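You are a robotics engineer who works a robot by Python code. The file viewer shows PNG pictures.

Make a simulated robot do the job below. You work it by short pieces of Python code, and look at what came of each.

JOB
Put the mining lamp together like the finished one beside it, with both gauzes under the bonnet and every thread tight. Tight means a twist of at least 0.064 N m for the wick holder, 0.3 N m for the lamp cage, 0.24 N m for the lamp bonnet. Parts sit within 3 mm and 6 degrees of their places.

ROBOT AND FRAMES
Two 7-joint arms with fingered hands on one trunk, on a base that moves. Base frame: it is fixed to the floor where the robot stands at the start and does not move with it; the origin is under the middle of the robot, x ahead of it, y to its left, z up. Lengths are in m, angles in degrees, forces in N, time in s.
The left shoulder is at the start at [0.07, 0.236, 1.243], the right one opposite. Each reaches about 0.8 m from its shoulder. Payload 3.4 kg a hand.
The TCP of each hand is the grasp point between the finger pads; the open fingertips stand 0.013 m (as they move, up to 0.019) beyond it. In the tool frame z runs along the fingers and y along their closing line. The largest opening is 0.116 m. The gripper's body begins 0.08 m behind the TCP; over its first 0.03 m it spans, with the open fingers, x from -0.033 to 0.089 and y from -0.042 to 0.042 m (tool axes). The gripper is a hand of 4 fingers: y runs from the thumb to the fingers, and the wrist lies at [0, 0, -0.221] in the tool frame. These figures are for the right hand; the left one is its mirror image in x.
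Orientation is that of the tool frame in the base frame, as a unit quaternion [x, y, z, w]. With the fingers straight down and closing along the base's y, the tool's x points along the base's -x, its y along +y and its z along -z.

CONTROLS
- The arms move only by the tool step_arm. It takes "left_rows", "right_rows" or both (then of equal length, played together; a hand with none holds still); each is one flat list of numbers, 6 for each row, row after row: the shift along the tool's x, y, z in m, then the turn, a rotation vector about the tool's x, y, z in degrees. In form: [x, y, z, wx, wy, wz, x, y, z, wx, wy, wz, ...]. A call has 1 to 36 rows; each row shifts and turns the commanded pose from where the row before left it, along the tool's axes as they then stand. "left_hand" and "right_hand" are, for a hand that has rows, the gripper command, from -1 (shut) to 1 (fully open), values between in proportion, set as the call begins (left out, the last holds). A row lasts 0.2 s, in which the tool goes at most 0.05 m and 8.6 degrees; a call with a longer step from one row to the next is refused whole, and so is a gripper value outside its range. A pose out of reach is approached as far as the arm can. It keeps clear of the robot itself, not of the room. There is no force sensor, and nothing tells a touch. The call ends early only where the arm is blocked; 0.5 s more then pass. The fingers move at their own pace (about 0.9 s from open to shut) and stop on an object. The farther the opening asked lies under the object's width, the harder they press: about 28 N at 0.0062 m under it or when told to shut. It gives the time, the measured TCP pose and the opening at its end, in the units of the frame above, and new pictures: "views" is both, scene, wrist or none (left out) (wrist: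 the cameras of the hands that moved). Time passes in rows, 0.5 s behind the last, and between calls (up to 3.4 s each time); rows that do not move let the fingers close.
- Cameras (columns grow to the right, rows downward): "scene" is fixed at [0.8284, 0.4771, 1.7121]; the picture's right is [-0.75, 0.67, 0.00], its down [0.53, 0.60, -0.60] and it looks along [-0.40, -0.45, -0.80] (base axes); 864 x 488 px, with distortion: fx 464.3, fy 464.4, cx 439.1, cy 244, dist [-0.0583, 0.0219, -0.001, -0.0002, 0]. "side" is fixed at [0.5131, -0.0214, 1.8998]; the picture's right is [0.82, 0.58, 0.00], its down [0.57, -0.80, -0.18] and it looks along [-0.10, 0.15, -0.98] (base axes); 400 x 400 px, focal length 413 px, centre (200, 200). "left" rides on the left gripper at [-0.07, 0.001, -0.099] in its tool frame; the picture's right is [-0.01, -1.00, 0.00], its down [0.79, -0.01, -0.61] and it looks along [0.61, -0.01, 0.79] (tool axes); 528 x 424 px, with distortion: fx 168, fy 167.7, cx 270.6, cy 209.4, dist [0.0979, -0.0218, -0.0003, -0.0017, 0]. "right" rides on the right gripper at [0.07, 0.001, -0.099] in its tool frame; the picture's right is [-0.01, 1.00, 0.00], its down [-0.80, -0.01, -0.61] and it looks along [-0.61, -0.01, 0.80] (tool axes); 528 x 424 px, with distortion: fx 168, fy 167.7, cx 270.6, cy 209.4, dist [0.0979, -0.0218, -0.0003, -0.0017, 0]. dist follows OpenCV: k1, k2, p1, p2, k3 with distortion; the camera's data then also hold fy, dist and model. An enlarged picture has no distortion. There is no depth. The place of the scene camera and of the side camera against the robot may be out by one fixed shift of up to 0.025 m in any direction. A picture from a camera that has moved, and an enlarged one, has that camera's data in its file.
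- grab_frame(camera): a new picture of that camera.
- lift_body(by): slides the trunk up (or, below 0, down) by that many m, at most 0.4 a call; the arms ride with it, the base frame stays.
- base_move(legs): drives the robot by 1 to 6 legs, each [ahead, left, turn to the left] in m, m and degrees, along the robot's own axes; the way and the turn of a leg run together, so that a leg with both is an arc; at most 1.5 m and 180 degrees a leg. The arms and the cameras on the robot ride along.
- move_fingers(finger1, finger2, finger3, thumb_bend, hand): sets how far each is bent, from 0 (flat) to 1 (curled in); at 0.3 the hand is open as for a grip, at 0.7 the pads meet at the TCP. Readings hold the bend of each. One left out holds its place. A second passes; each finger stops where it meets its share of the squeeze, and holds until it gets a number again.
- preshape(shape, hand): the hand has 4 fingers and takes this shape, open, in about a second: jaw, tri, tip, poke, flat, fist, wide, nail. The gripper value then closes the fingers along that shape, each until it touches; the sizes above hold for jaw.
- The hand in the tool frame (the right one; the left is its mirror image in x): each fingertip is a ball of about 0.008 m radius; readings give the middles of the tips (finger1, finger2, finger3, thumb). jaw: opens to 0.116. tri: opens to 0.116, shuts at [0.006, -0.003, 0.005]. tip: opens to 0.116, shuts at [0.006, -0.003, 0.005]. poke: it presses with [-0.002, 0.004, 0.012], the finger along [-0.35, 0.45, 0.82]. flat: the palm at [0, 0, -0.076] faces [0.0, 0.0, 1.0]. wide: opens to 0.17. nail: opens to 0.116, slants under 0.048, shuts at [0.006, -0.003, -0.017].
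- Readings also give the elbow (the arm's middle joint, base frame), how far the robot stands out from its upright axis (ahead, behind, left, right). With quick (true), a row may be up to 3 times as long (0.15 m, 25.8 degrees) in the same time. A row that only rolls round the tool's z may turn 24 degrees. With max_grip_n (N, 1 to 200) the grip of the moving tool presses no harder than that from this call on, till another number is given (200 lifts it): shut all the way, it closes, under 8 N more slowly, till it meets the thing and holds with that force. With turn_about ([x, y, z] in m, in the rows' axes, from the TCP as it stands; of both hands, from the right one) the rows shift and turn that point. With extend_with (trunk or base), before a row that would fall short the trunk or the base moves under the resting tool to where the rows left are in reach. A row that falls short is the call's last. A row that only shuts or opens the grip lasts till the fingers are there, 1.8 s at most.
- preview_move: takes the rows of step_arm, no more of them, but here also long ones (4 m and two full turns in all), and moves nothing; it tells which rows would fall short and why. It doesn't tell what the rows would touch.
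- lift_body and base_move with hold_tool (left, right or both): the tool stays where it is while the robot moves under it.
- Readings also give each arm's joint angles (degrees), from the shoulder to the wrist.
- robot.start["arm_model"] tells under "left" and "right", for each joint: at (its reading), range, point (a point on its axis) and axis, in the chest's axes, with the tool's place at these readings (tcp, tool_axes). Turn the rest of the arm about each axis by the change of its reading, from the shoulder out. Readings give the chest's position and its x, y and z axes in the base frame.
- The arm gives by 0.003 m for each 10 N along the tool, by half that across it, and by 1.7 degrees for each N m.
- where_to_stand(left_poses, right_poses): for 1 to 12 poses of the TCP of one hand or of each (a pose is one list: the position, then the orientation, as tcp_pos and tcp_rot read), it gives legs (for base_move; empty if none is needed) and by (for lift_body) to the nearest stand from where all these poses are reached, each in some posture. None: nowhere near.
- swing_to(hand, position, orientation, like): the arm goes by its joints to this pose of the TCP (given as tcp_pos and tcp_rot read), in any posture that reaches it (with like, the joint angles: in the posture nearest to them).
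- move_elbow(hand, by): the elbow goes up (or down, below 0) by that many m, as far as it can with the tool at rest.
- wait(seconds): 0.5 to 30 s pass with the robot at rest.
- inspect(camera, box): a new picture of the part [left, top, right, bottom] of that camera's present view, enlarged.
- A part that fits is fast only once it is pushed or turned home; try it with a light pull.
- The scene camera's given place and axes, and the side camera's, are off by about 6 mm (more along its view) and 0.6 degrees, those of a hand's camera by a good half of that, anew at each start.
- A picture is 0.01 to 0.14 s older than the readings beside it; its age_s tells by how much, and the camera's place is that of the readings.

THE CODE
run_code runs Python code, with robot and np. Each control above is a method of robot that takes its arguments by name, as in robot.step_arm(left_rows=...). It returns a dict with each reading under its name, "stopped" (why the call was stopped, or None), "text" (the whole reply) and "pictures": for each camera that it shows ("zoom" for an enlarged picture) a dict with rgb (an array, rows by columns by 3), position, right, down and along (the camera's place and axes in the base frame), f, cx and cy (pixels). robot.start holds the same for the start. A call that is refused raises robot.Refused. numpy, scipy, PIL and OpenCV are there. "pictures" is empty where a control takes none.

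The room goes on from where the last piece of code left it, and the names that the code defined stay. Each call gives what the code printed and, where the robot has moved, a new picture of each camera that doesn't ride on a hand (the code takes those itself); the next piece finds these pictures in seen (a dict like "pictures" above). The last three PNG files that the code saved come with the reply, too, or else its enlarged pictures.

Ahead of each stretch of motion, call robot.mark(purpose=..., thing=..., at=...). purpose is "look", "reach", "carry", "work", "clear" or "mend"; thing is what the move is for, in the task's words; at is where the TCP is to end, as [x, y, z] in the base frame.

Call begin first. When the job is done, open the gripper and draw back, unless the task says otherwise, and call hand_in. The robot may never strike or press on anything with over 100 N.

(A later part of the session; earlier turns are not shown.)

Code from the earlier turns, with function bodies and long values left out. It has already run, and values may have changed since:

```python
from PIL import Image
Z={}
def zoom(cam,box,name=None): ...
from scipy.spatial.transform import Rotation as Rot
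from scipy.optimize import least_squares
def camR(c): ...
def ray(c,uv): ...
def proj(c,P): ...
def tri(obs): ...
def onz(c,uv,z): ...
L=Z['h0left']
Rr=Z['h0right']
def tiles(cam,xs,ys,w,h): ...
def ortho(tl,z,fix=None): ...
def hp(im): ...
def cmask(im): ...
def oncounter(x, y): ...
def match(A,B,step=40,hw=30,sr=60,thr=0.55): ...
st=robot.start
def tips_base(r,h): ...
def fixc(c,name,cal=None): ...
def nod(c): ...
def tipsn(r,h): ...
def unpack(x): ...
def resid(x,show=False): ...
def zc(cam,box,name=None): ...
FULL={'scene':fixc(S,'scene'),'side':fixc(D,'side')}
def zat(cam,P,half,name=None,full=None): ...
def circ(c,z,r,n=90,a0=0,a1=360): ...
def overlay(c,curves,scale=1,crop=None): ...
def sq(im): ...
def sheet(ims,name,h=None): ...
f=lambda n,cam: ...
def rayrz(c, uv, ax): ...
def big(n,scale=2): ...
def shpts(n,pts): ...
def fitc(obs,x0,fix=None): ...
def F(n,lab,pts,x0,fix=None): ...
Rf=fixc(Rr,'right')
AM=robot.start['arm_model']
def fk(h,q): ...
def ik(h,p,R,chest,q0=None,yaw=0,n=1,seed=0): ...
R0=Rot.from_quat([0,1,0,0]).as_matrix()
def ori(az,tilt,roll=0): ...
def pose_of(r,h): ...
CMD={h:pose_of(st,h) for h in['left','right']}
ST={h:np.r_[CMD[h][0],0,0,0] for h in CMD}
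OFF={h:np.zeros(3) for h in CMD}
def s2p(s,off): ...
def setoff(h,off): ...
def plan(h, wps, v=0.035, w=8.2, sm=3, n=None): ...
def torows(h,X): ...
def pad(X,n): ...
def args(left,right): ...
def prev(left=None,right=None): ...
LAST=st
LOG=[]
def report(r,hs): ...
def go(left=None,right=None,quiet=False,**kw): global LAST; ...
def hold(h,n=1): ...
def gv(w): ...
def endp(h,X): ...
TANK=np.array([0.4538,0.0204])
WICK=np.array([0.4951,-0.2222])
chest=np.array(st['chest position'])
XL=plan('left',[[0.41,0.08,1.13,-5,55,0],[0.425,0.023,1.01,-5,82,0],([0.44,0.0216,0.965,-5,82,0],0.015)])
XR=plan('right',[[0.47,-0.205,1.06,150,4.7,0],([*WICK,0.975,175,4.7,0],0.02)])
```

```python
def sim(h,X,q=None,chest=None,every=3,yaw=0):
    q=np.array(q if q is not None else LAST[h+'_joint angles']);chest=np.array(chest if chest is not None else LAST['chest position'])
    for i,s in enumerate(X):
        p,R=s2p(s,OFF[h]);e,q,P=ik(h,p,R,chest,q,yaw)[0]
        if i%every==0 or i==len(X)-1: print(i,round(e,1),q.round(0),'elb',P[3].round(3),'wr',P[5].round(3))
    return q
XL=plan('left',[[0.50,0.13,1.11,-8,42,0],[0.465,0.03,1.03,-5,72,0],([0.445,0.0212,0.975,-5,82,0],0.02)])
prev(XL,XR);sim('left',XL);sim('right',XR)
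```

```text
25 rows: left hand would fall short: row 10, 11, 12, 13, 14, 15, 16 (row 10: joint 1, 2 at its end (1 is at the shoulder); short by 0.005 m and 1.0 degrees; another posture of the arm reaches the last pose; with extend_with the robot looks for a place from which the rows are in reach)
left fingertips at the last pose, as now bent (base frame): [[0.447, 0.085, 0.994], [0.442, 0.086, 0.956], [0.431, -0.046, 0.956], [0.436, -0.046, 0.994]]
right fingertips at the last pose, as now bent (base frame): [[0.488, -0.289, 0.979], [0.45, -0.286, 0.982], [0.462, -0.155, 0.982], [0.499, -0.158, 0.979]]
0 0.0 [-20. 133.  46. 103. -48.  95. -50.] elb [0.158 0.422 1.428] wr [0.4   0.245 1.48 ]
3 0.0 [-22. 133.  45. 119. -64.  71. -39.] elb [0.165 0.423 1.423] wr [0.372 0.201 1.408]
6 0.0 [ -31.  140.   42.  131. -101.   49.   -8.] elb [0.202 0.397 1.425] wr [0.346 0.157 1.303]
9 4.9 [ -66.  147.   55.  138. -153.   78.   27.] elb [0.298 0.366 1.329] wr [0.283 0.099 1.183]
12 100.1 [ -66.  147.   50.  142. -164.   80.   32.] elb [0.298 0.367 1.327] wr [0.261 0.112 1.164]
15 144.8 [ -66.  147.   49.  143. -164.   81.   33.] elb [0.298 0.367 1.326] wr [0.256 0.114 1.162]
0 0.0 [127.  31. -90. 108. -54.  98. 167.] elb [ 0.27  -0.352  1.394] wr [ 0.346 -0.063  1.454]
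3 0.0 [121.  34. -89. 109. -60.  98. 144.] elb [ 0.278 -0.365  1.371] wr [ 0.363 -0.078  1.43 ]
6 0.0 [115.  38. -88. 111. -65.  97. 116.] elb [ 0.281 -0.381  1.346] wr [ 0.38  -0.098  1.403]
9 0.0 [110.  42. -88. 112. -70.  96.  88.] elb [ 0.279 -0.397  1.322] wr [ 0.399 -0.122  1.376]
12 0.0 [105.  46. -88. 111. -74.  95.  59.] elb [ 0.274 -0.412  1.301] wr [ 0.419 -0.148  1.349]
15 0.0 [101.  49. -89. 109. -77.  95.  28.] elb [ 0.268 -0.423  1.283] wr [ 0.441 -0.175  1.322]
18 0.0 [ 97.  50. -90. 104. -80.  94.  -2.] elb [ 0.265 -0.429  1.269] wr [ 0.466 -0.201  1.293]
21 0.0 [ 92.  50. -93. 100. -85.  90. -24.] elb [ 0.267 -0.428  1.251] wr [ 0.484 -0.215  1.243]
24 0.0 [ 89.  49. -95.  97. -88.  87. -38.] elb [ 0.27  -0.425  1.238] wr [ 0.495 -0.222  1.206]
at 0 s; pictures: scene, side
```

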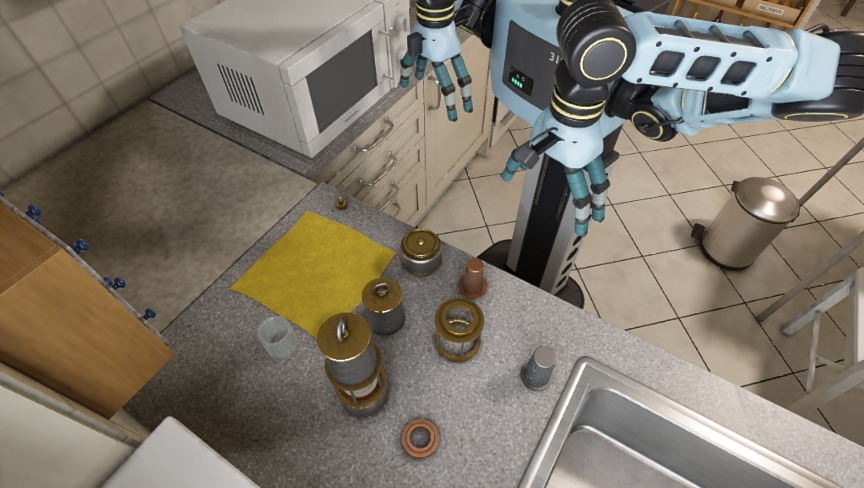

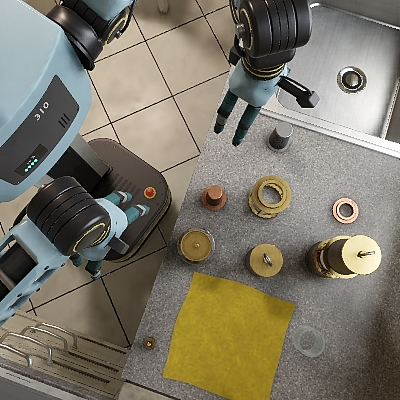

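```python
print(tri([(FULL['scene'],(311,158)),(Rf,(273/2,343/2))]),tri([(FULL['scene'],(283,66)),(Rf,(35/2,510/2))]),tri([(FULL['scene'],(306,78)),(Rf,(22/2,418/2))]))
def postures(h,s,off,chest,n=25,yaw=0):
    p,R=s2p(np.array(s,float),np.array(off,float));o=[]
    for e,q,P in ik(h,p,R,chest,n=n,yaw=yaw):
        lo,hi=np.array(AM[h]['range']).T
        if e<1:o.append((P[3][2],q,P[3],np.minimum(q-lo,hi-q).min()))
    for _,q,e,m in sorted(o,key=lambda a:a[0]):print('  ',q.round(0),e.round(3),'margin',round(m))
for dz in [0,0.1]:
    print(dz);postures('left',[*TANK,0.939,-5,82,0],[0,0,0.009],chest+[0,0,dz],n=40)
zc('scene',[170,0,440,170],'mw');Image.fromarray(Z['mw']['rgb']).save('mw.png')
```

```text
(array([ 0.4652, -0.3995,  0.9214]), array([0.0005, 0.0005])) (array([ 0.4694, -0.4029,  1.1775]), array([0.0044, 0.0044])) (array([ 0.4222, -0.41  ,  1.1323]), array([0.0025, 0.0025]))
0
   [ -9.  15. -52. 112. -74. -50. 167.] [0.044 0.284 0.975] margin 5
   [-21.   4. -41. 112.  98.  36. -17.] [-0.006  0.238  0.98 ] margin 27
   [  3.  22. -63. 112. -67. -61. 172.] [0.095 0.315 0.982] margin 0
   [  3.  22. -63. 112. -67. -61. 172.] [0.095 0.315 0.982] margin 0
   [  3.  22. -63. 112. -67. -61. 172.] [0.095 0.315 0.982] margin 0
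   [ 11.  25. -71. 112. 117.  68.  -5.] [0.127 0.328 0.992] margin 32
   [-27.  -4. -35. 112.  92.  27. -19.] [-0.032  0.201  0.992] margin 19
   [-28.  -6. -34. 112. -89. -25. 161.] [-0.037  0.192  0.995] margin 11
   [-34. -14. -29. 112. -97. -16. 162.] [-0.053  0.155  1.013] margin 9
   [-34. -16. -28. 112.  80.  14. -17.] [-0.055  0.148  1.016] margin 7
   [-35. -16. -28. 112.  80.  14. -16.] [-0.055  0.147  1.017] margin 7
   [-37. -22. -25. 112.  68.   9.  -9.] [-0.06   0.125  1.03 ] margin 1
   [  37.   27.  -97.  112.  -48.  -86. -172.] [0.222 0.337 1.039] margin 0
   [  37.   27.  -97.  112.  -48.  -86. -172.] [0.222 0.337 1.039] margin 0
   [ 38.  27. -98. 112. 132.  87.   8.] [0.224 0.337 1.041] margin 28
   [  46.   26. -106.  112.  -43.  -91. -167.] [0.25  0.331 1.06 ] margin 5
   [  47.   25. -107.  112.  -42.  -92. -166.] [0.255 0.33  1.063] margin 6
   [  48.   25. -108.  112.  138.   93.   14.] [0.257 0.329 1.065] margin 22
   [  58.   21. -118.  112.  146.   98.   22.] [0.288 0.312 1.095] margin 17
0.1
   [-15.   4. -42.  90.  77.  38.  13.] [0.019 0.238 1.075] margin 27
   [   7.   19.  -71.   90.  -76.  -62. -166.] [0.112 0.301 1.081] margin 6
   [  7.  19. -71.  90. 104.  62.  14.] [0.113 0.301 1.081] margin 42
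   [ -23.   -6.  -30.   90. -123.  -27. -158.] [-0.011  0.192  1.086] margin 14
   [ 12.  21. -77.  90. 108.  66.  15.] [0.132 0.306 1.086] margin 44
   [ -25.  -10.  -26.   90. -133.  -24. -152.] [-0.019  0.175  1.092] margin 13
   [-26. -12. -24.  90.  42.  22.  31.] [-0.021  0.168  1.094] margin 11
   [ -26.  -13.  -23.   90. -141.  -22. -147.] [-0.023  0.163  1.096] margin 10
   [ -27.  -14.  -23.   90. -143.  -21. -146.] [-0.023  0.161  1.097] margin 9
   [ -27.  -14.  -23.   90. -143.  -21. -145.] [-0.023  0.161  1.097] margin 9
   [  23.   22.  -91.   90.  -62.  -75. -161.] [0.175 0.311 1.102] margin 11
   [ -28.  -18.  -19.   90. -158.  -19. -135.] [-0.027  0.143  1.105] margin 5
   [ 26.  22. -94.  90. 120.  77.  20.] [0.183 0.311 1.105] margin 38
   [-28. -19. -18.  90.  20.  19.  47.] [-0.028  0.141  1.106] margin 4
   [ -29.  -19.  -18.   90. -161.  -19. -132.] [-0.028  0.14   1.107] margin 3
   [ -29.  -20.  -17.   90. -164.  -19. -130.] [-0.028  0.136  1.108] margin 0
   [ -29.  -20.  -17.   90. -164.  -19. -130.] [-0.028  0.136  1.108] margin 0
   [  29.   21.  -98.   90.  -57.  -79. -158.] [0.197 0.309 1.112] margin 14
   [  30.   21. -100.   90.  124.   80.   22.] [0.201 0.308 1.114] margin 35
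   [  32.   21. -102.   90.  -55.  -81. -157.] [0.207 0.307 1.117] margin 15
   [  47.   15. -120.   90.  140.   91.   32.] [0.258 0.285 1.15 ] margin 24
at 0 s; pictures: mw.png
```

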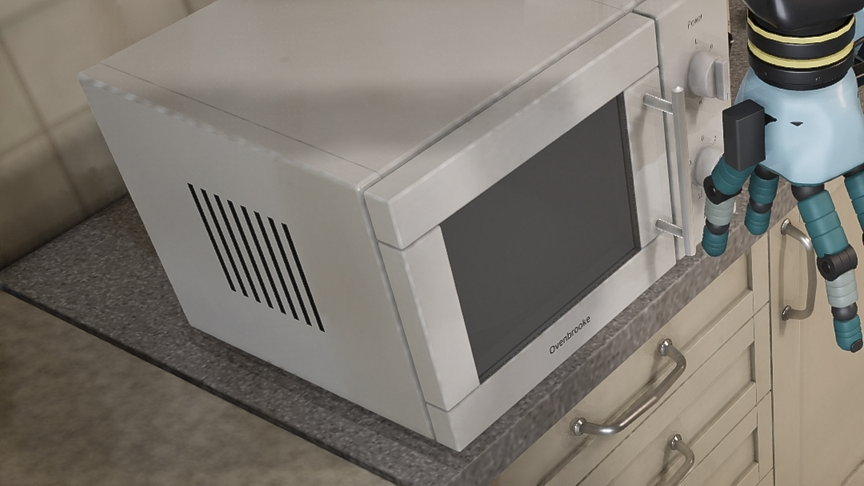

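```python
XR=plan('right',[[0.455,-0.185,1.11,110,4.7,0]])
prev(None,XR)
robot.mark(purpose='reach',thing='wick holder',at=[0.514,-0.222,0.927])
r=go(right=XR,right_hand=gv(0.040),views='wrist')
Image.fromarray(r['pictures']['right']['rgb']).resize((1056,848),Image.LANCZOS).save('a.png')
Z['r1']=r['pictures']['right']
```

```text
16 rows: every row is in reach
right fingertips at the last pose, as now bent (base frame): [[0.391, -0.209, 1.114], [0.378, -0.174, 1.117], [0.502, -0.129, 1.117], [0.515, -0.164, 1.114]]
right tcp [ 0.4485 -0.1694  1.1211] err mm [-0.3 -1.5  0.6] rot err [-0.09 -0.01 -0.27] w 0.0401
   q [104.0, 48.9, -89.4, 105.4, -74.6, 95.4, 37.9] elbow [0.266, -0.4227, 1.2935] tips [[0.0194, 0.028, 0.0051], [-0.0192, 0.0281, 0.0054], [-0.0178, -0.0279, 0.0053], [0.0187, -0.0273, 0.0049]]
t 4.5 stopped None chest [0.0043, 0.0011, 1.2453]
at 5 s; pictures: scene, side, a.png
```

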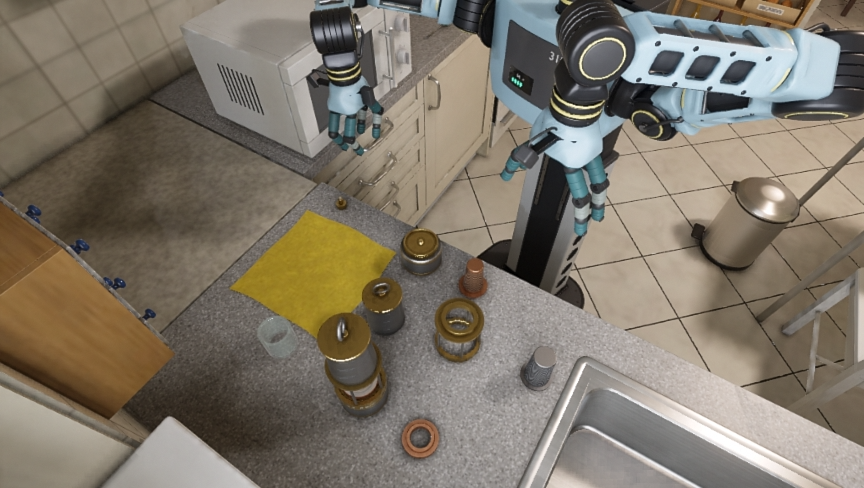

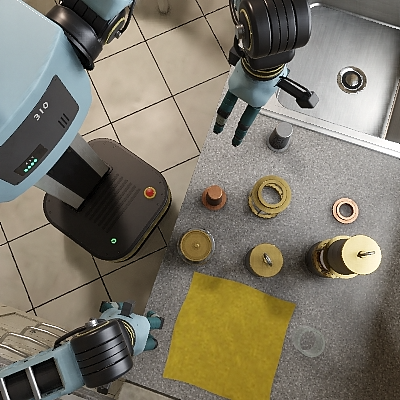

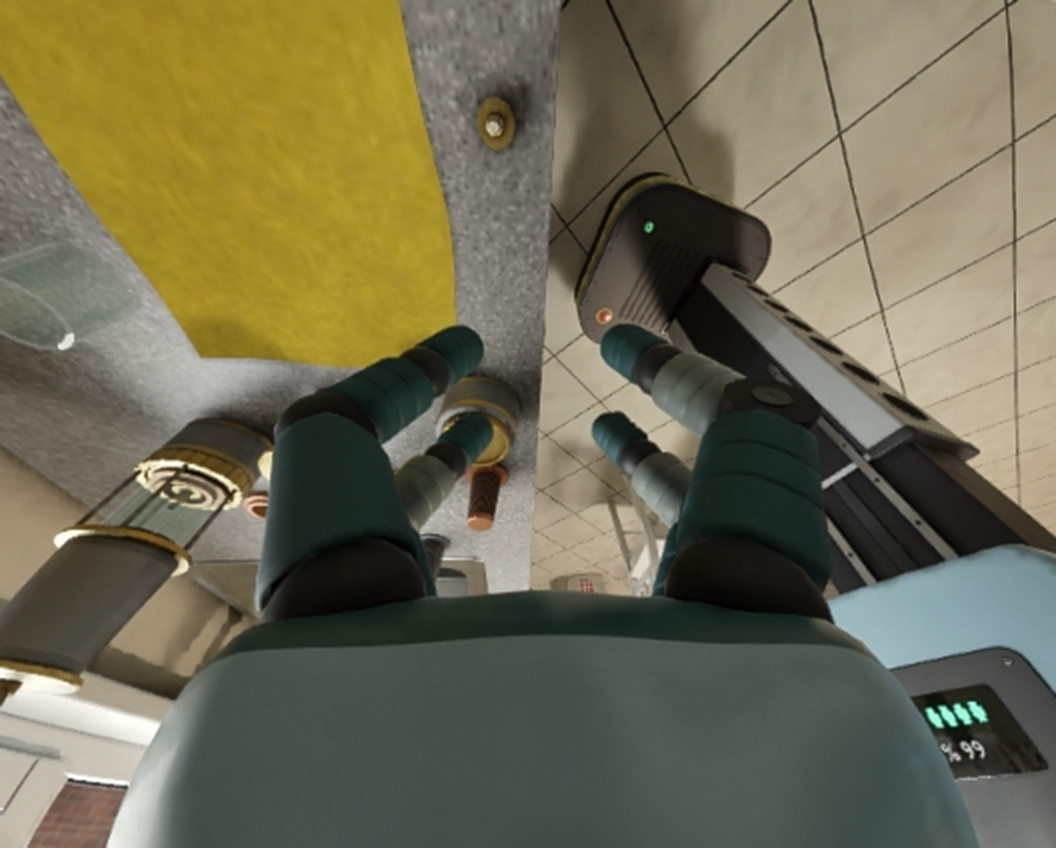

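```python
def save(z,name,s=2): Image.fromarray(z['rgb'] if isinstance(z,dict) else z).resize(tuple(int(s*k) for k in (z['rgb'] if isinstance(z,dict) else z).shape[1::-1]),Image.LANCZOS).save(name+'.png')
z=zat('right',(0.7215,0.176,1.0),0.075,'fin_r1');save(z,'a')
z=zat('right',(*WICK,0.92),0.02,'wick_r1');save(overlay(z,[circ(WICK,0.9095,0.012),circ(WICK,0.9195,0.012),circ(WICK,0.933,0.005,30),circ(WICK,0.94,0.003,20)],2),'b',1)
z=zat('scene',CMD['right'][0]+[0,0,0.04],0.08,'hand_s1');save(overlay(z,[tips_base(LAST,'right')],2),'c',1)
T1=tiles('right',[130,200],[0,90],110,88)
```

```text
at 5 s; pictures: a.png, b.png, c.png
```

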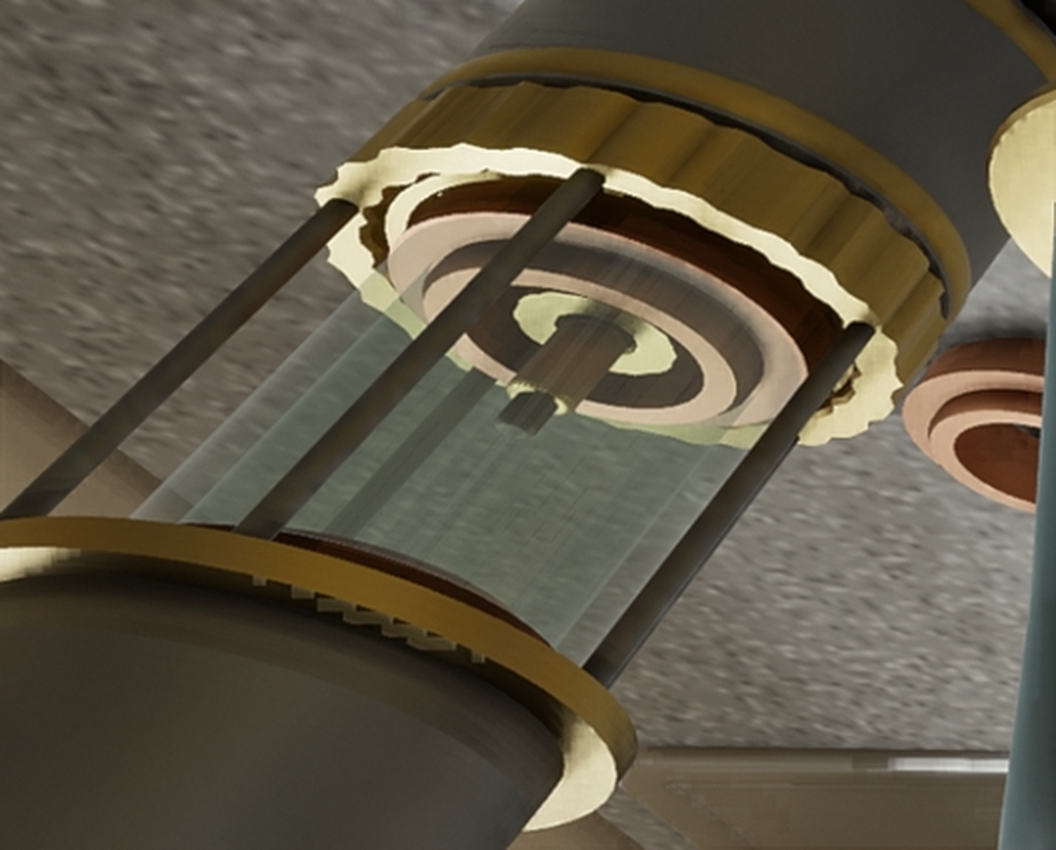

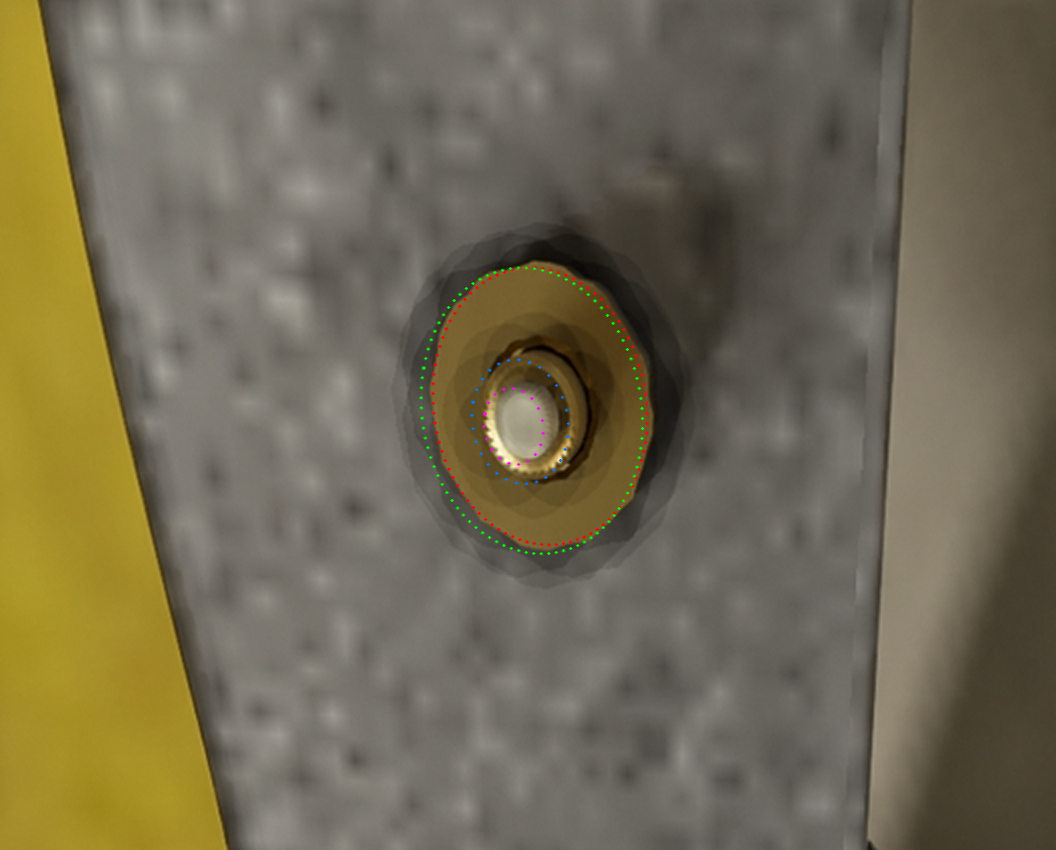

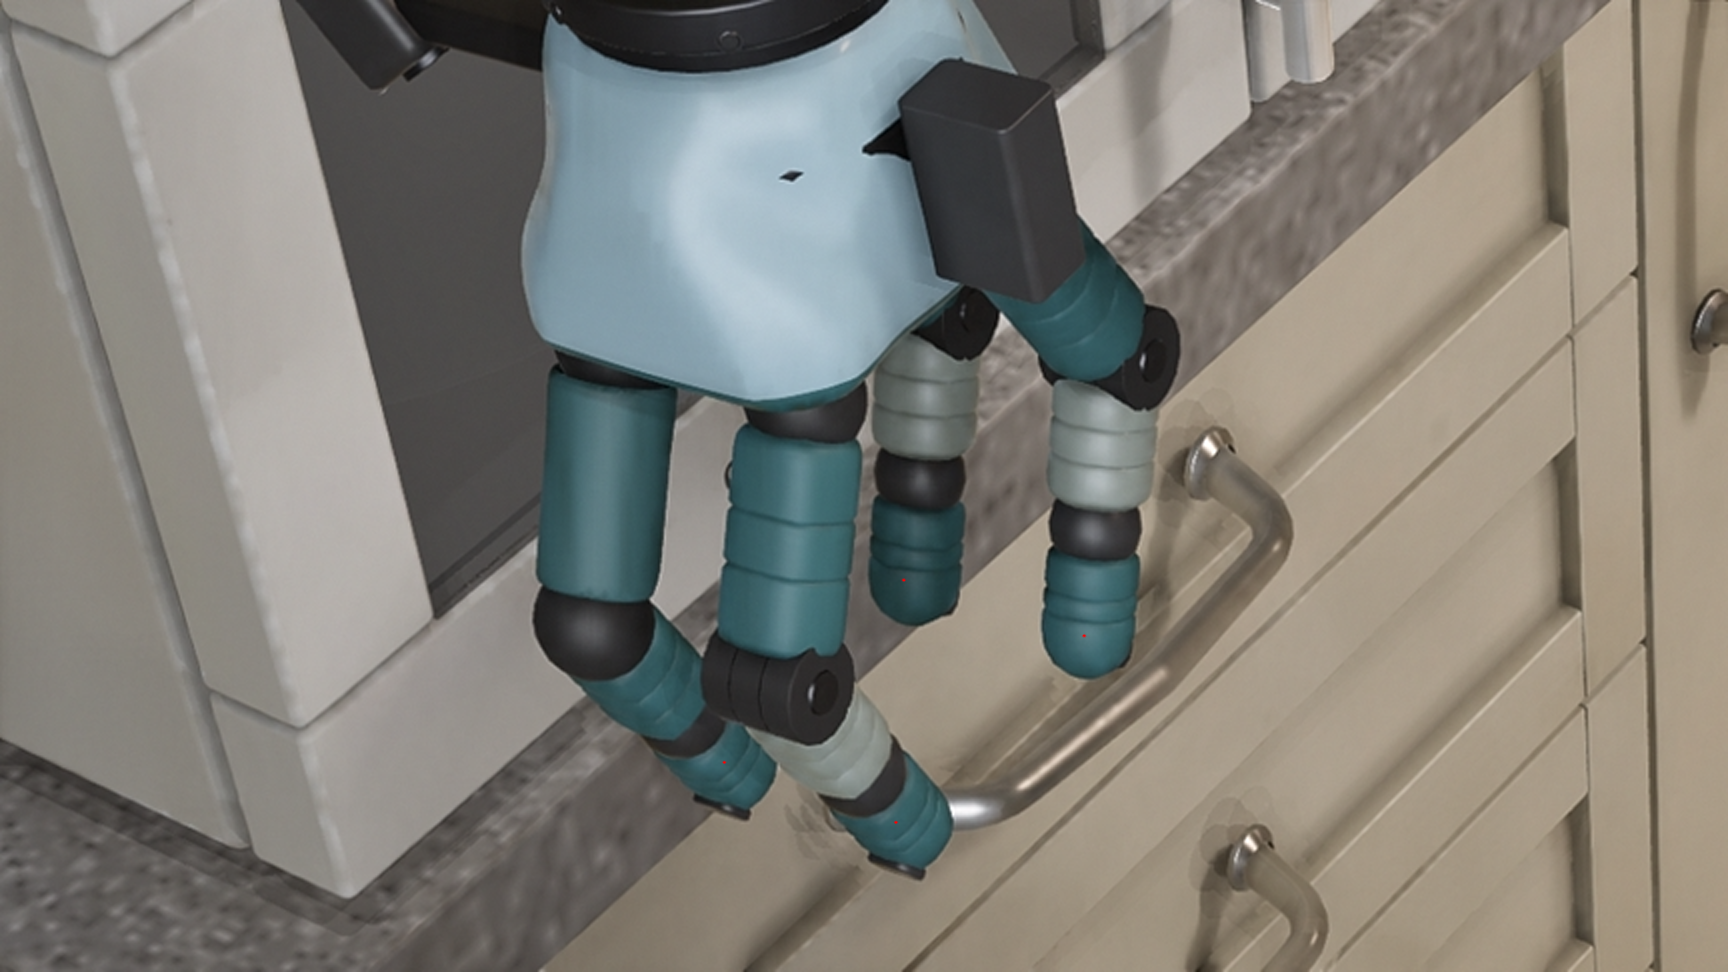

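```python
FIN=np.array([0.7215,0.1763])
z=zat('right',(0.70,0.15,1.03),0.02,'fin_r1b')
im=(255*(z['rgb']/255.)**0.55).astype(np.uint8);z2=dict(z,rgb=im)
save(z2,'a')
save(overlay(z2,[circ(FIN,1.0466,0.0438,200),circ(FIN,1.036,0.031,200),circ(FIN,0.978,0.031,200),circ(FIN,1.0516,0.0438,200)],2),'b',1)
z=zc('scene',[100,150,460,420]);save(z,'c')
```

```text
at 5 s; pictures: a.png, b.png, c.png
```

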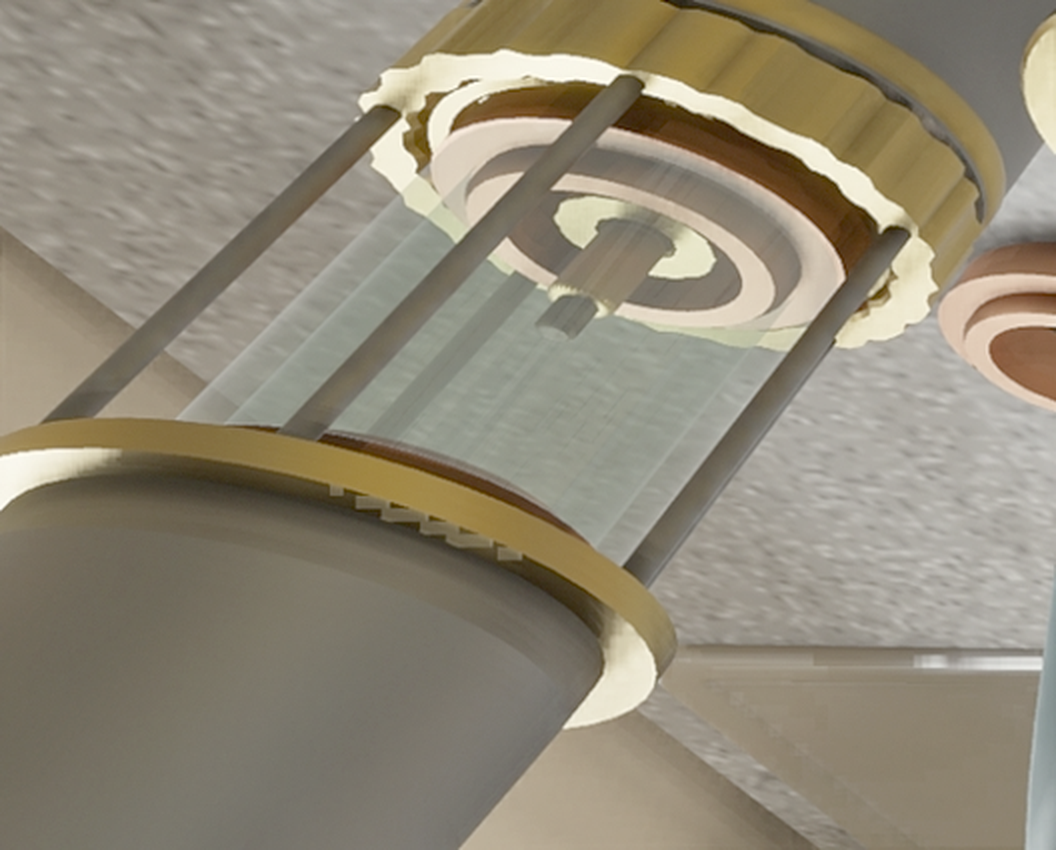

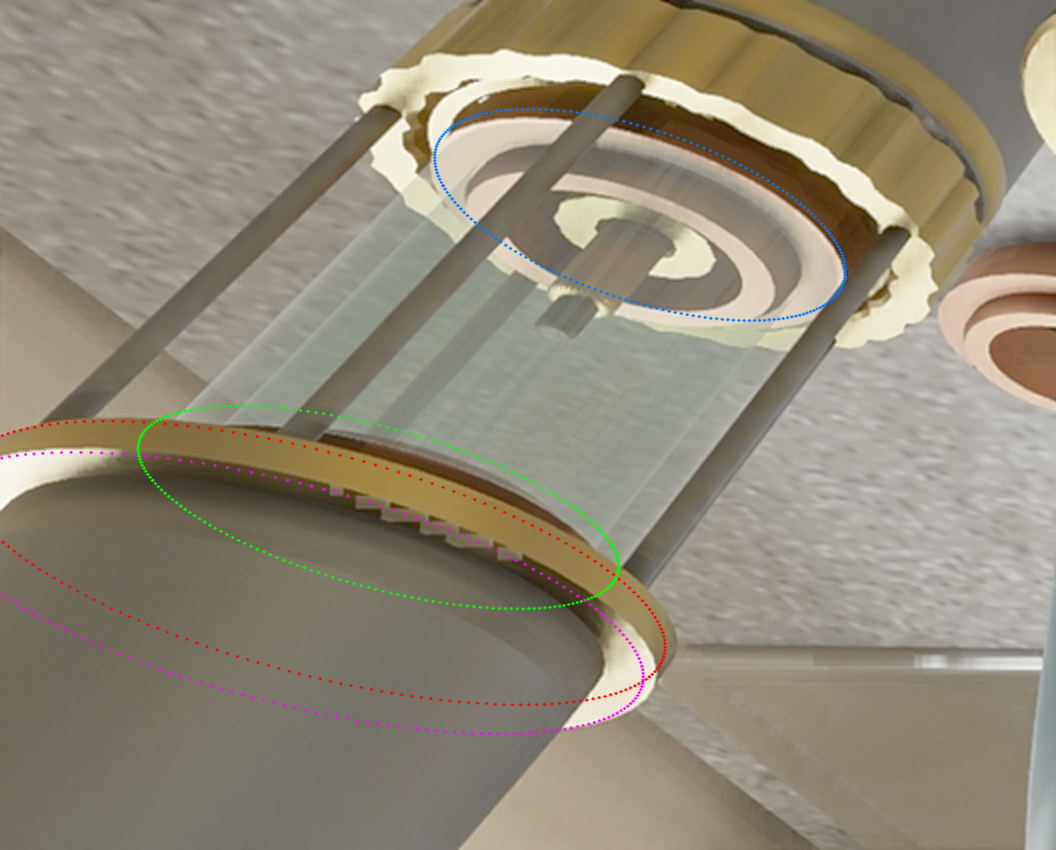

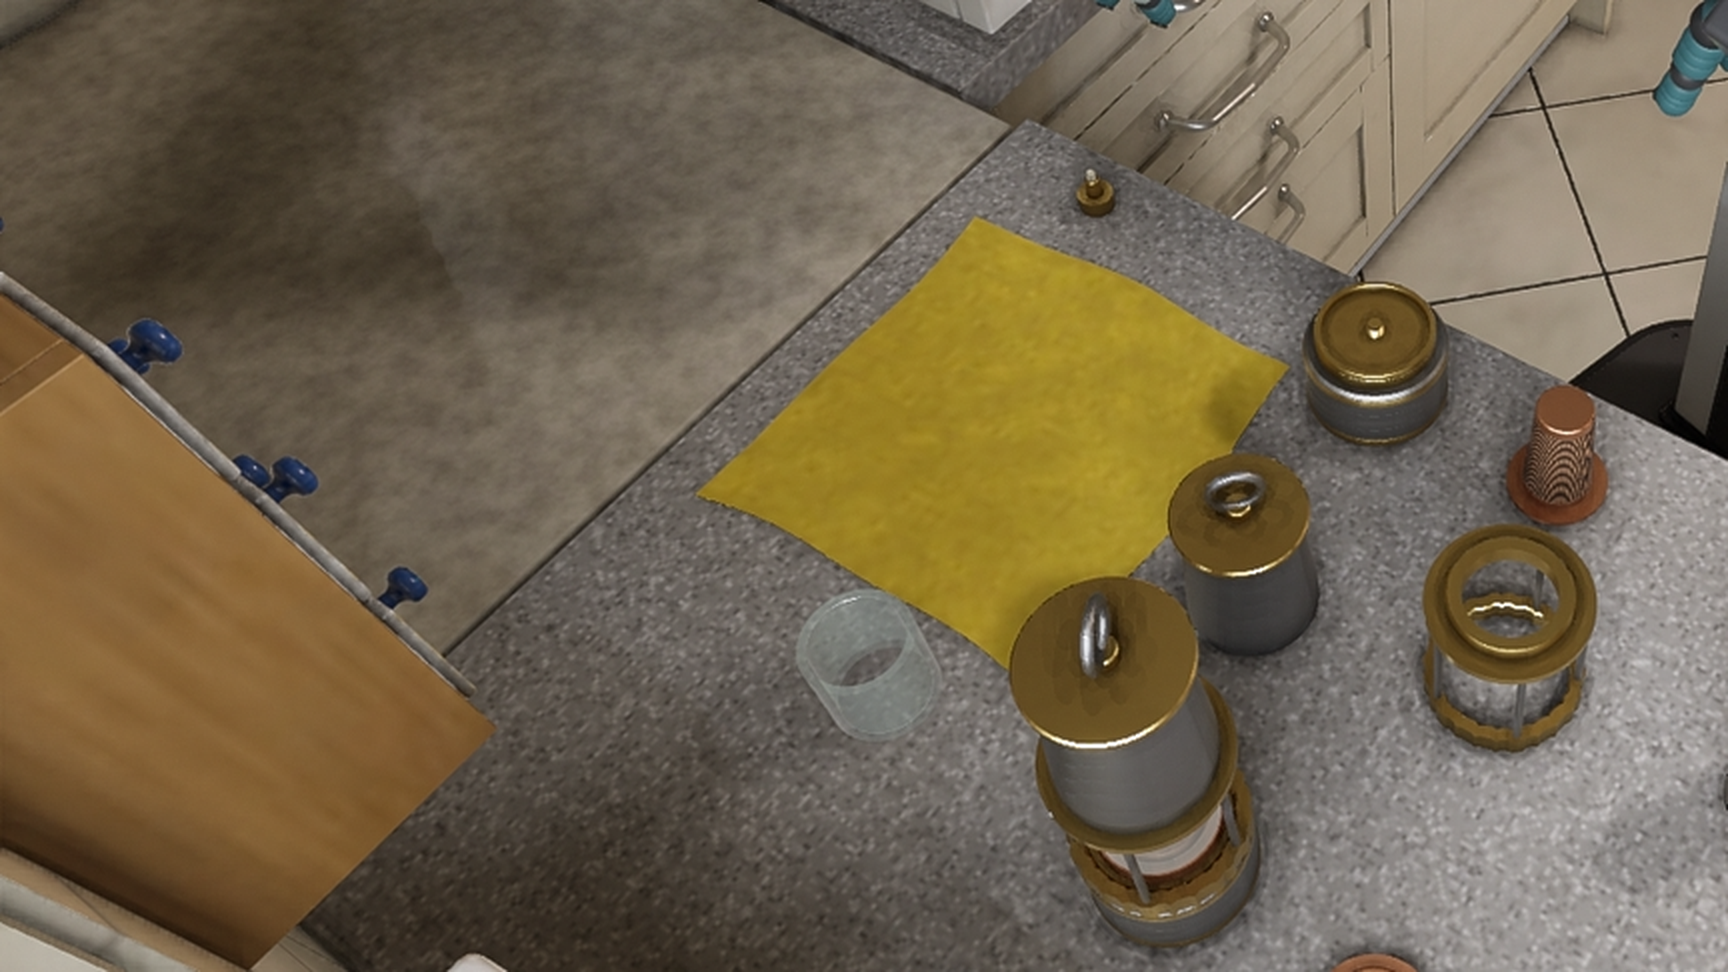

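```python
setoff('left',[0,0,0.005]);setoff('right',[0.019,0,0.005])
chest=np.array(LAST['chest position'])
sH=np.array([*TANK,0.9395,-5,78,180.])
p,R=s2p(sH,OFF['left']);e,qH,P=ik('left',p,R,chest,[10,25,-70,112,-65,-66,0])[0];print(e,qH.round(0),P[3])
sP=np.array([0.455,0.03,1.06,-7,72,180.])
p,R=s2p(sP,OFF['left']);e,qP,P=ik('left',p,R,chest,[15,35,-65,125,-65,-55,0])[0];print(e,qP.round(0),P[3],P[5])
def swingsim(h,q1,q0=None,chest=chest,yaw=0):
    q0=np.array(q0 if q0 is not None else LAST[h+'_joint angles'])
    for t in np.linspace(0,1,11):
        p,R,P=fk(h,q0+(np.array(q1)-q0)*t);print(round(t,1),(p+chest).round(3),'z',R[:,2].round(2),'elb',(P[3]+chest).round(2),'wr',(P[5]+chest).round(2))
swingsim('left',qP)
```

```text
2.3939835998565346e-05 [ 10.  25. -69. 114. -57. -68.  -9.] [0.1286 0.3259 0.992 ]
0.0005307181493985344 [ 15.  22. -59. 135. -34. -81. -37.] [0.1533 0.315  0.9951] [0.2413 0.0562 1.13  ]
0.0 [0.402 0.249 1.269] z [ 0.  0. -1.] elb [0.16 0.42 1.43] wr [0.4  0.25 1.49]
0.1 [0.44  0.257 1.234] z [ 0.15 -0.3  -0.94] elb [0.14 0.46 1.39] wr [0.41 0.32 1.44]
0.2 [0.476 0.26  1.208] z [ 0.33 -0.54 -0.78] elb [0.12 0.49 1.35] wr [0.4  0.38 1.38]
0.3 [0.508 0.26  1.186] z [ 0.5  -0.67 -0.54] elb [0.11 0.5  1.29] wr [0.4  0.41 1.31]
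0.4 [0.535 0.257 1.167] z [ 0.67 -0.68 -0.3 ] elb [0.1  0.51 1.24] wr [0.39 0.41 1.23]
0.5 [0.553 0.248 1.146] z [ 0.8  -0.59 -0.09] elb [0.1  0.5  1.18] wr [0.38 0.38 1.17]
0.6 [0.561 0.23  1.122] z [ 0.9  -0.44  0.03] elb [0.1  0.48 1.13] wr [0.36 0.33 1.12]
0.7 [0.557 0.197 1.097] z [ 0.96 -0.28  0.05] elb [0.11 0.45 1.08] wr [0.35 0.26 1.09]
0.8 [0.539 0.15  1.076] z [ 0.99 -0.16 -0.02] elb [0.12 0.41 1.04] wr [0.32 0.18 1.08]
0.9 [0.504 0.092 1.063] z [ 0.98 -0.1  -0.15] elb [0.14 0.37 1.01] wr [0.29 0.11 1.1 ]
1.0 [0.45  0.031 1.062] z [ 0.94 -0.12 -0.31] elb [0.15 0.32 1.  ] wr [0.24 0.06 1.13]
at 5 s; pictures: none, as the robot has not moved
```

```python
sP=np.array([0.475,0.045,1.125,-10,70,180.])
p,R=s2p(sP,OFF['left']);e,qP,P=ik('left',p,R,chest,[20,45,-60,135,-35,-75,-40])[0];print(e,qP.round(0),P[3],P[5])
swingsim('left',qP)
sv=ST['left'].copy();ST['left']=sP
X=plan('left',[[0.448,0.022,1.0,-5,77,180],(sH,0.012)]);sim('left',X,qP);ST['left']=sv
```

```text
0.003294479366410822 [ 37.  29. -58. 140. -10. -91. -34.] [0.2344 0.3457 1.0529] [0.2655 0.0819 1.2025]
0.0 [0.402 0.249 1.269] z [ 0.  0. -1.] elb [0.16 0.42 1.43] wr [0.4  0.25 1.49]
0.1 [0.436 0.244 1.25 ] z [ 0.17 -0.34 -0.93] elb [0.13 0.46 1.4 ] wr [0.4  0.32 1.46]
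0.2 [0.472 0.239 1.248] z [ 0.37 -0.59 -0.72] elb [0.11 0.48 1.36] wr [0.39 0.37 1.41]
0.3 [0.507 0.238 1.256] z [ 0.55 -0.72 -0.42] elb [0.1  0.5  1.31] wr [0.39 0.4  1.35]
0.4 [0.537 0.243 1.263] z [ 0.7  -0.7  -0.12] elb [0.1  0.51 1.26] wr [0.38 0.4  1.29]
0.5 [0.56  0.248 1.261] z [ 0.82 -0.56  0.1 ] elb [0.11 0.51 1.2 ] wr [0.38 0.37 1.24]
0.6 [0.576 0.243 1.243] z [ 0.91 -0.37  0.2 ] elb [0.12 0.49 1.16] wr [0.38 0.33 1.2 ]
0.7 [0.579 0.218 1.213] z [ 0.96 -0.21  0.16] elb [0.15 0.47 1.12] wr [0.37 0.26 1.18]
0.8 [0.566 0.17  1.179] z [ 0.99 -0.13  0.02] elb [0.17 0.43 1.08] wr [0.35 0.2  1.17]
0.9 [0.53  0.107 1.148] z [ 0.98 -0.12 -0.16] elb [0.2  0.39 1.06] wr [0.31 0.13 1.18]
1.0 [0.47  0.046 1.127] z [ 0.93 -0.16 -0.34] elb [0.23 0.35 1.05] wr [0.27 0.08 1.2 ]
0 0.0 [ 35.  29. -60. 140. -13. -90. -33.] elb [0.229 0.347 1.049] wr [0.262 0.078 1.189]
3 0.0 [ 27.  29. -74. 130. -38. -83. -19.] elb [0.192 0.346 1.024] wr [0.236 0.051 1.085]
6 0.0 [ 23.  28. -79. 121. -47. -80.  -9.] elb [0.178 0.341 1.015] wr [0.23  0.041 1.024]
9 0.0 [ 23.  28. -81. 115. -51. -77.  -4.] elb [0.174 0.338 1.012] wr [0.233 0.04  0.991]
10 0.0 [ 22.  27. -81. 114. -51. -76.  -3.] elb [0.174 0.338 1.011] wr [0.233 0.04  0.987]
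at 5 s; pictures: none, as the robot has not moved
```

```python
def swing(h,s,like):
    global LAST
    p,R=s2p(np.array(s,float),OFF[h])
    r=robot.swing_to(hand=h,position=[float(x) for x in p],orientation=[float(x) for x in Rot.from_matrix(R).as_quat()],like=[float(x) for x in like])
    ST[h]=np.array(s,float);CMD[h]=(p,R);LAST=r;report(r,[h]);return r
robot.mark(purpose='reach',thing='lamp tank',at=[float(round(x,4)) for x in s2p(sH,OFF['left'])[0]])
r=swing('left',sP,qP);print(r['text'][:300])
robot.mark(purpose='reach',thing='wick holder',at=[0.476,-0.222,0.924])
r=robot.move_elbow(hand='right',by=0.06);LAST=r;report(r,['right'])
```

```text
left tcp [0.4701 0.0457 1.1265] err mm [-0.3 -0.1 -0.2] rot err [-0.01  0.2   0.04] w 0.1159
   q [62.9, 37.5, -77.3, 140.6, 2.6, -93.3, -13.0] elbow [0.2833, 0.381, 1.1416] tips [[-0.0197, 0.0667, 0.0054], [0.0186, 0.0661, 0.0048], [0.0189, -0.0659, 0.0046], [-0.0191, -0.0665, 0.0046]]
t 8.9 stopped None chest [0.0037, -0.0013, 1.2428]
time: 8.9
left_tcp_pos: [0.4701, 0.0457, 1.1265]
left_tcp_rot: [0.817, -0.071, 0.57, 0.05]
left_gripper_width: 0.1159
left_shape: jaw
left_bend: [0.3, 0.3, 0.3, 0.3]
left_fingertips: [[-0.0197, 0.0667, 0.0054], [0.0186, 0.0661, 0.0048], [0.0189, -0.0659, 0.0046], [-0.0191, -0.0665, 0.0046]]
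left_joi
right tcp [ 0.4474 -0.1698  1.1201] err mm [-1.4 -1.9 -0.4] rot err [-0.03  0.08 -0.27] w 0.0401
   q [125.3, 45.7, -114.9, 105.4, -62.8, 83.0, 33.2] elbow [0.2487, -0.4122, 1.3552] tips [[0.0194, 0.028, 0.0051], [-0.0192, 0.0281, 0.0054], [-0.0178, -0.0279, 0.0053], [0.0187, -0.0273, 0.0049]]
t 9.9 stopped None chest [0.0033, 0.0002, 1.245]
at 10 s; pictures: scene, side
```

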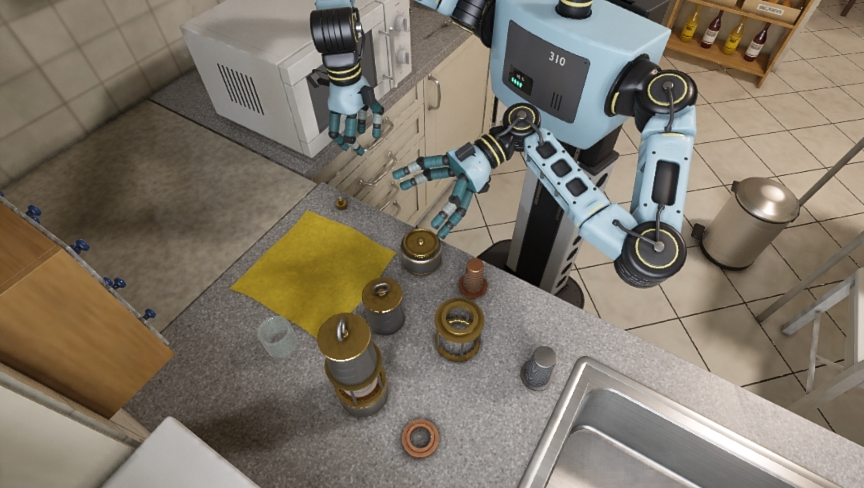

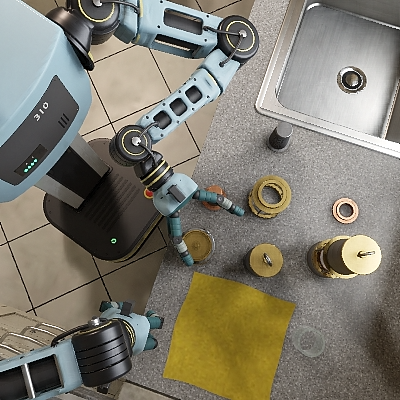

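```python
sH1=sH+[0,0,0.012,0,0,0]
XL=plan('left',[[0.452,0.022,1.02,-5,77,180],(sH1,0.015)],v=0.03)
XR=plan('right',[[0.492,-0.220,1.0,172,4.7,0],([*WICK,0.945,180,4.7,0],0.018)])
prev(XL,XR);sim('left',XL);sim('right',XR)
```

```text
13 rows: every row is in reach
left fingertips at the last pose, as now bent (base frame): [[0.444, -0.045, 0.933], [0.452, -0.046, 0.97], [0.463, 0.086, 0.97], [0.456, 0.087, 0.933]]
right fingertips at the last pose, as now bent (base frame): [[0.493, -0.252, 0.945], [0.455, -0.252, 0.948], [0.456, -0.196, 0.948], [0.493, -0.196, 0.945]]
0 0.0 [ 62.  37. -80. 140.  -1. -93. -12.] elb [0.28  0.378 1.138] wr [0.263 0.079 1.192]
3 0.0 [ 54.  32. -93. 132. -23. -95.  -3.] elb [0.271 0.355 1.099] wr [0.24  0.052 1.104]
6 0.0 [  50.   29. -100.  123.  -33.  -93.    4.] elb [0.261 0.342 1.078] wr [0.233 0.041 1.042]
9 0.0 [  47.   27. -102.  117.  -37.  -91.    8.] elb [0.254 0.337 1.067] wr [0.233 0.04  1.003]
10 0.0 [  47.   27. -103.  116.  -37.  -91.    9.] elb [0.253 0.336 1.066] wr [0.233 0.04  0.999]
0 0.0 [ 124.   45. -115.  104.  -63.   82.   30.] elb [ 0.253 -0.412  1.353] wr [ 0.457 -0.186  1.336]
3 0.0 [ 118.   46. -116.  103.  -67.   81.    7.] elb [ 0.259 -0.416  1.333] wr [ 0.469 -0.198  1.297]
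6 0.0 [ 113.   47. -117.  101.  -72.   79.  -20.] elb [ 0.266 -0.418  1.313] wr [ 0.483 -0.212  1.254]
9 0.0 [ 107.   46. -119.   97.  -76.   76.  -39.] elb [ 0.274 -0.415  1.293] wr [ 0.493 -0.221  1.207]
12 0.0 [ 103.   45. -120.   96.  -79.   72.  -44.] elb [ 0.281 -0.411  1.279] wr [ 0.495 -0.222  1.172]
at 10 s; pictures: scene, side
```

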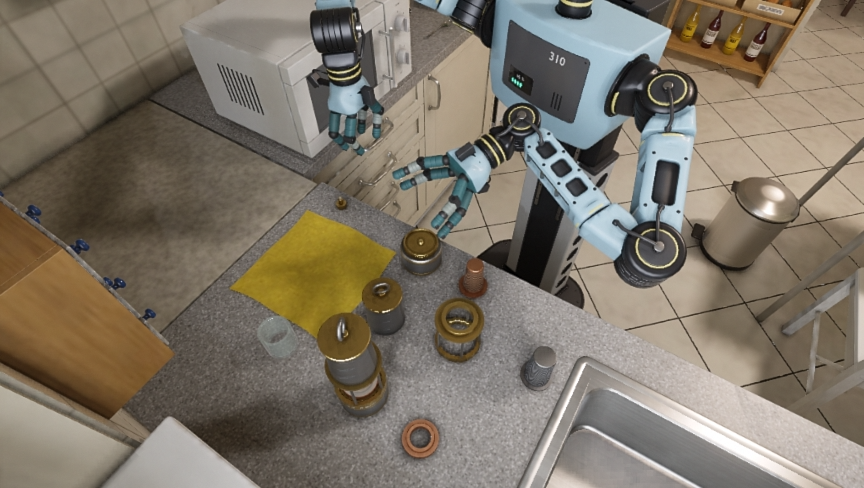

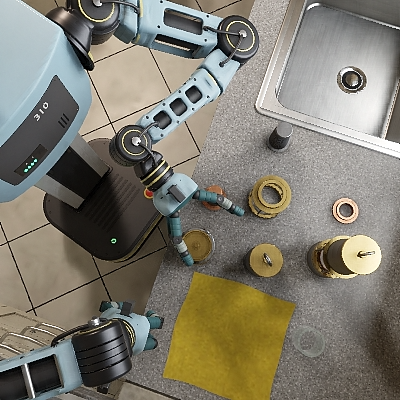

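```python
robot.mark(purpose='reach',thing='wick holder (right hand), lamp tank (left hand)',at=endp('right',XR))
r=go(XL,XR,left_hand=gv(0.110))
z=zat('right',(*WICK,0.93),0.035,'wick_r2');save(overlay(z,[circ(WICK,0.9095,0.012),circ(WICK,0.9195,0.012),circ(WICK,0.933,0.005,30),circ(WICK,0.94,0.003,20),tips_base(r,'right')],2),'a',1)
z=zat('scene',(*WICK,0.93),0.035,'wick_s2');z2=zat('scene',(*TANK,0.94),0.075,'tank_s2')
sheet([overlay(z,[tips_base(r,'right')],1),overlay(z2,[tips_base(r,'left')],1)],'b')
r=robot.grab_frame(camera='right');save(r['pictures']['right'],'c')
```

```text
left tcp [0.4484 0.0213 0.9529] err mm [-0.5  0.5  0.4] rot err [ 0.22 -0.06  0.17] w 0.1092
   q [47.3, 27.3, -102.9, 117.1, -37.0, -91.5, 8.5] elbow [0.2509, 0.338, 1.0649] tips [[-0.0192, 0.0636, 0.0037], [0.0198, 0.0638, 0.0044], [0.0187, -0.0635, 0.0057], [-0.0188, -0.0631, 0.005]]
right tcp [ 0.4739 -0.2251  0.9518] err mm [-2.7 -2.9  0.3] rot err [-0.35 -0.11 -0.1 ] w 0.0401
   q [103.9, 45.7, -119.9, 97.3, -79.2, 72.5, -43.3] elbow [0.2746, -0.4149, 1.2791] tips [[0.0194, 0.028, 0.0051], [-0.0192, 0.0281, 0.0054], [-0.0178, -0.0279, 0.0053], [0.0187, -0.0273, 0.0049]]
t 13.7 stopped None chest [0.002, -0.0, 1.2432]
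at 14 s; pictures: scene, side, a.png, b.png, c.png
```

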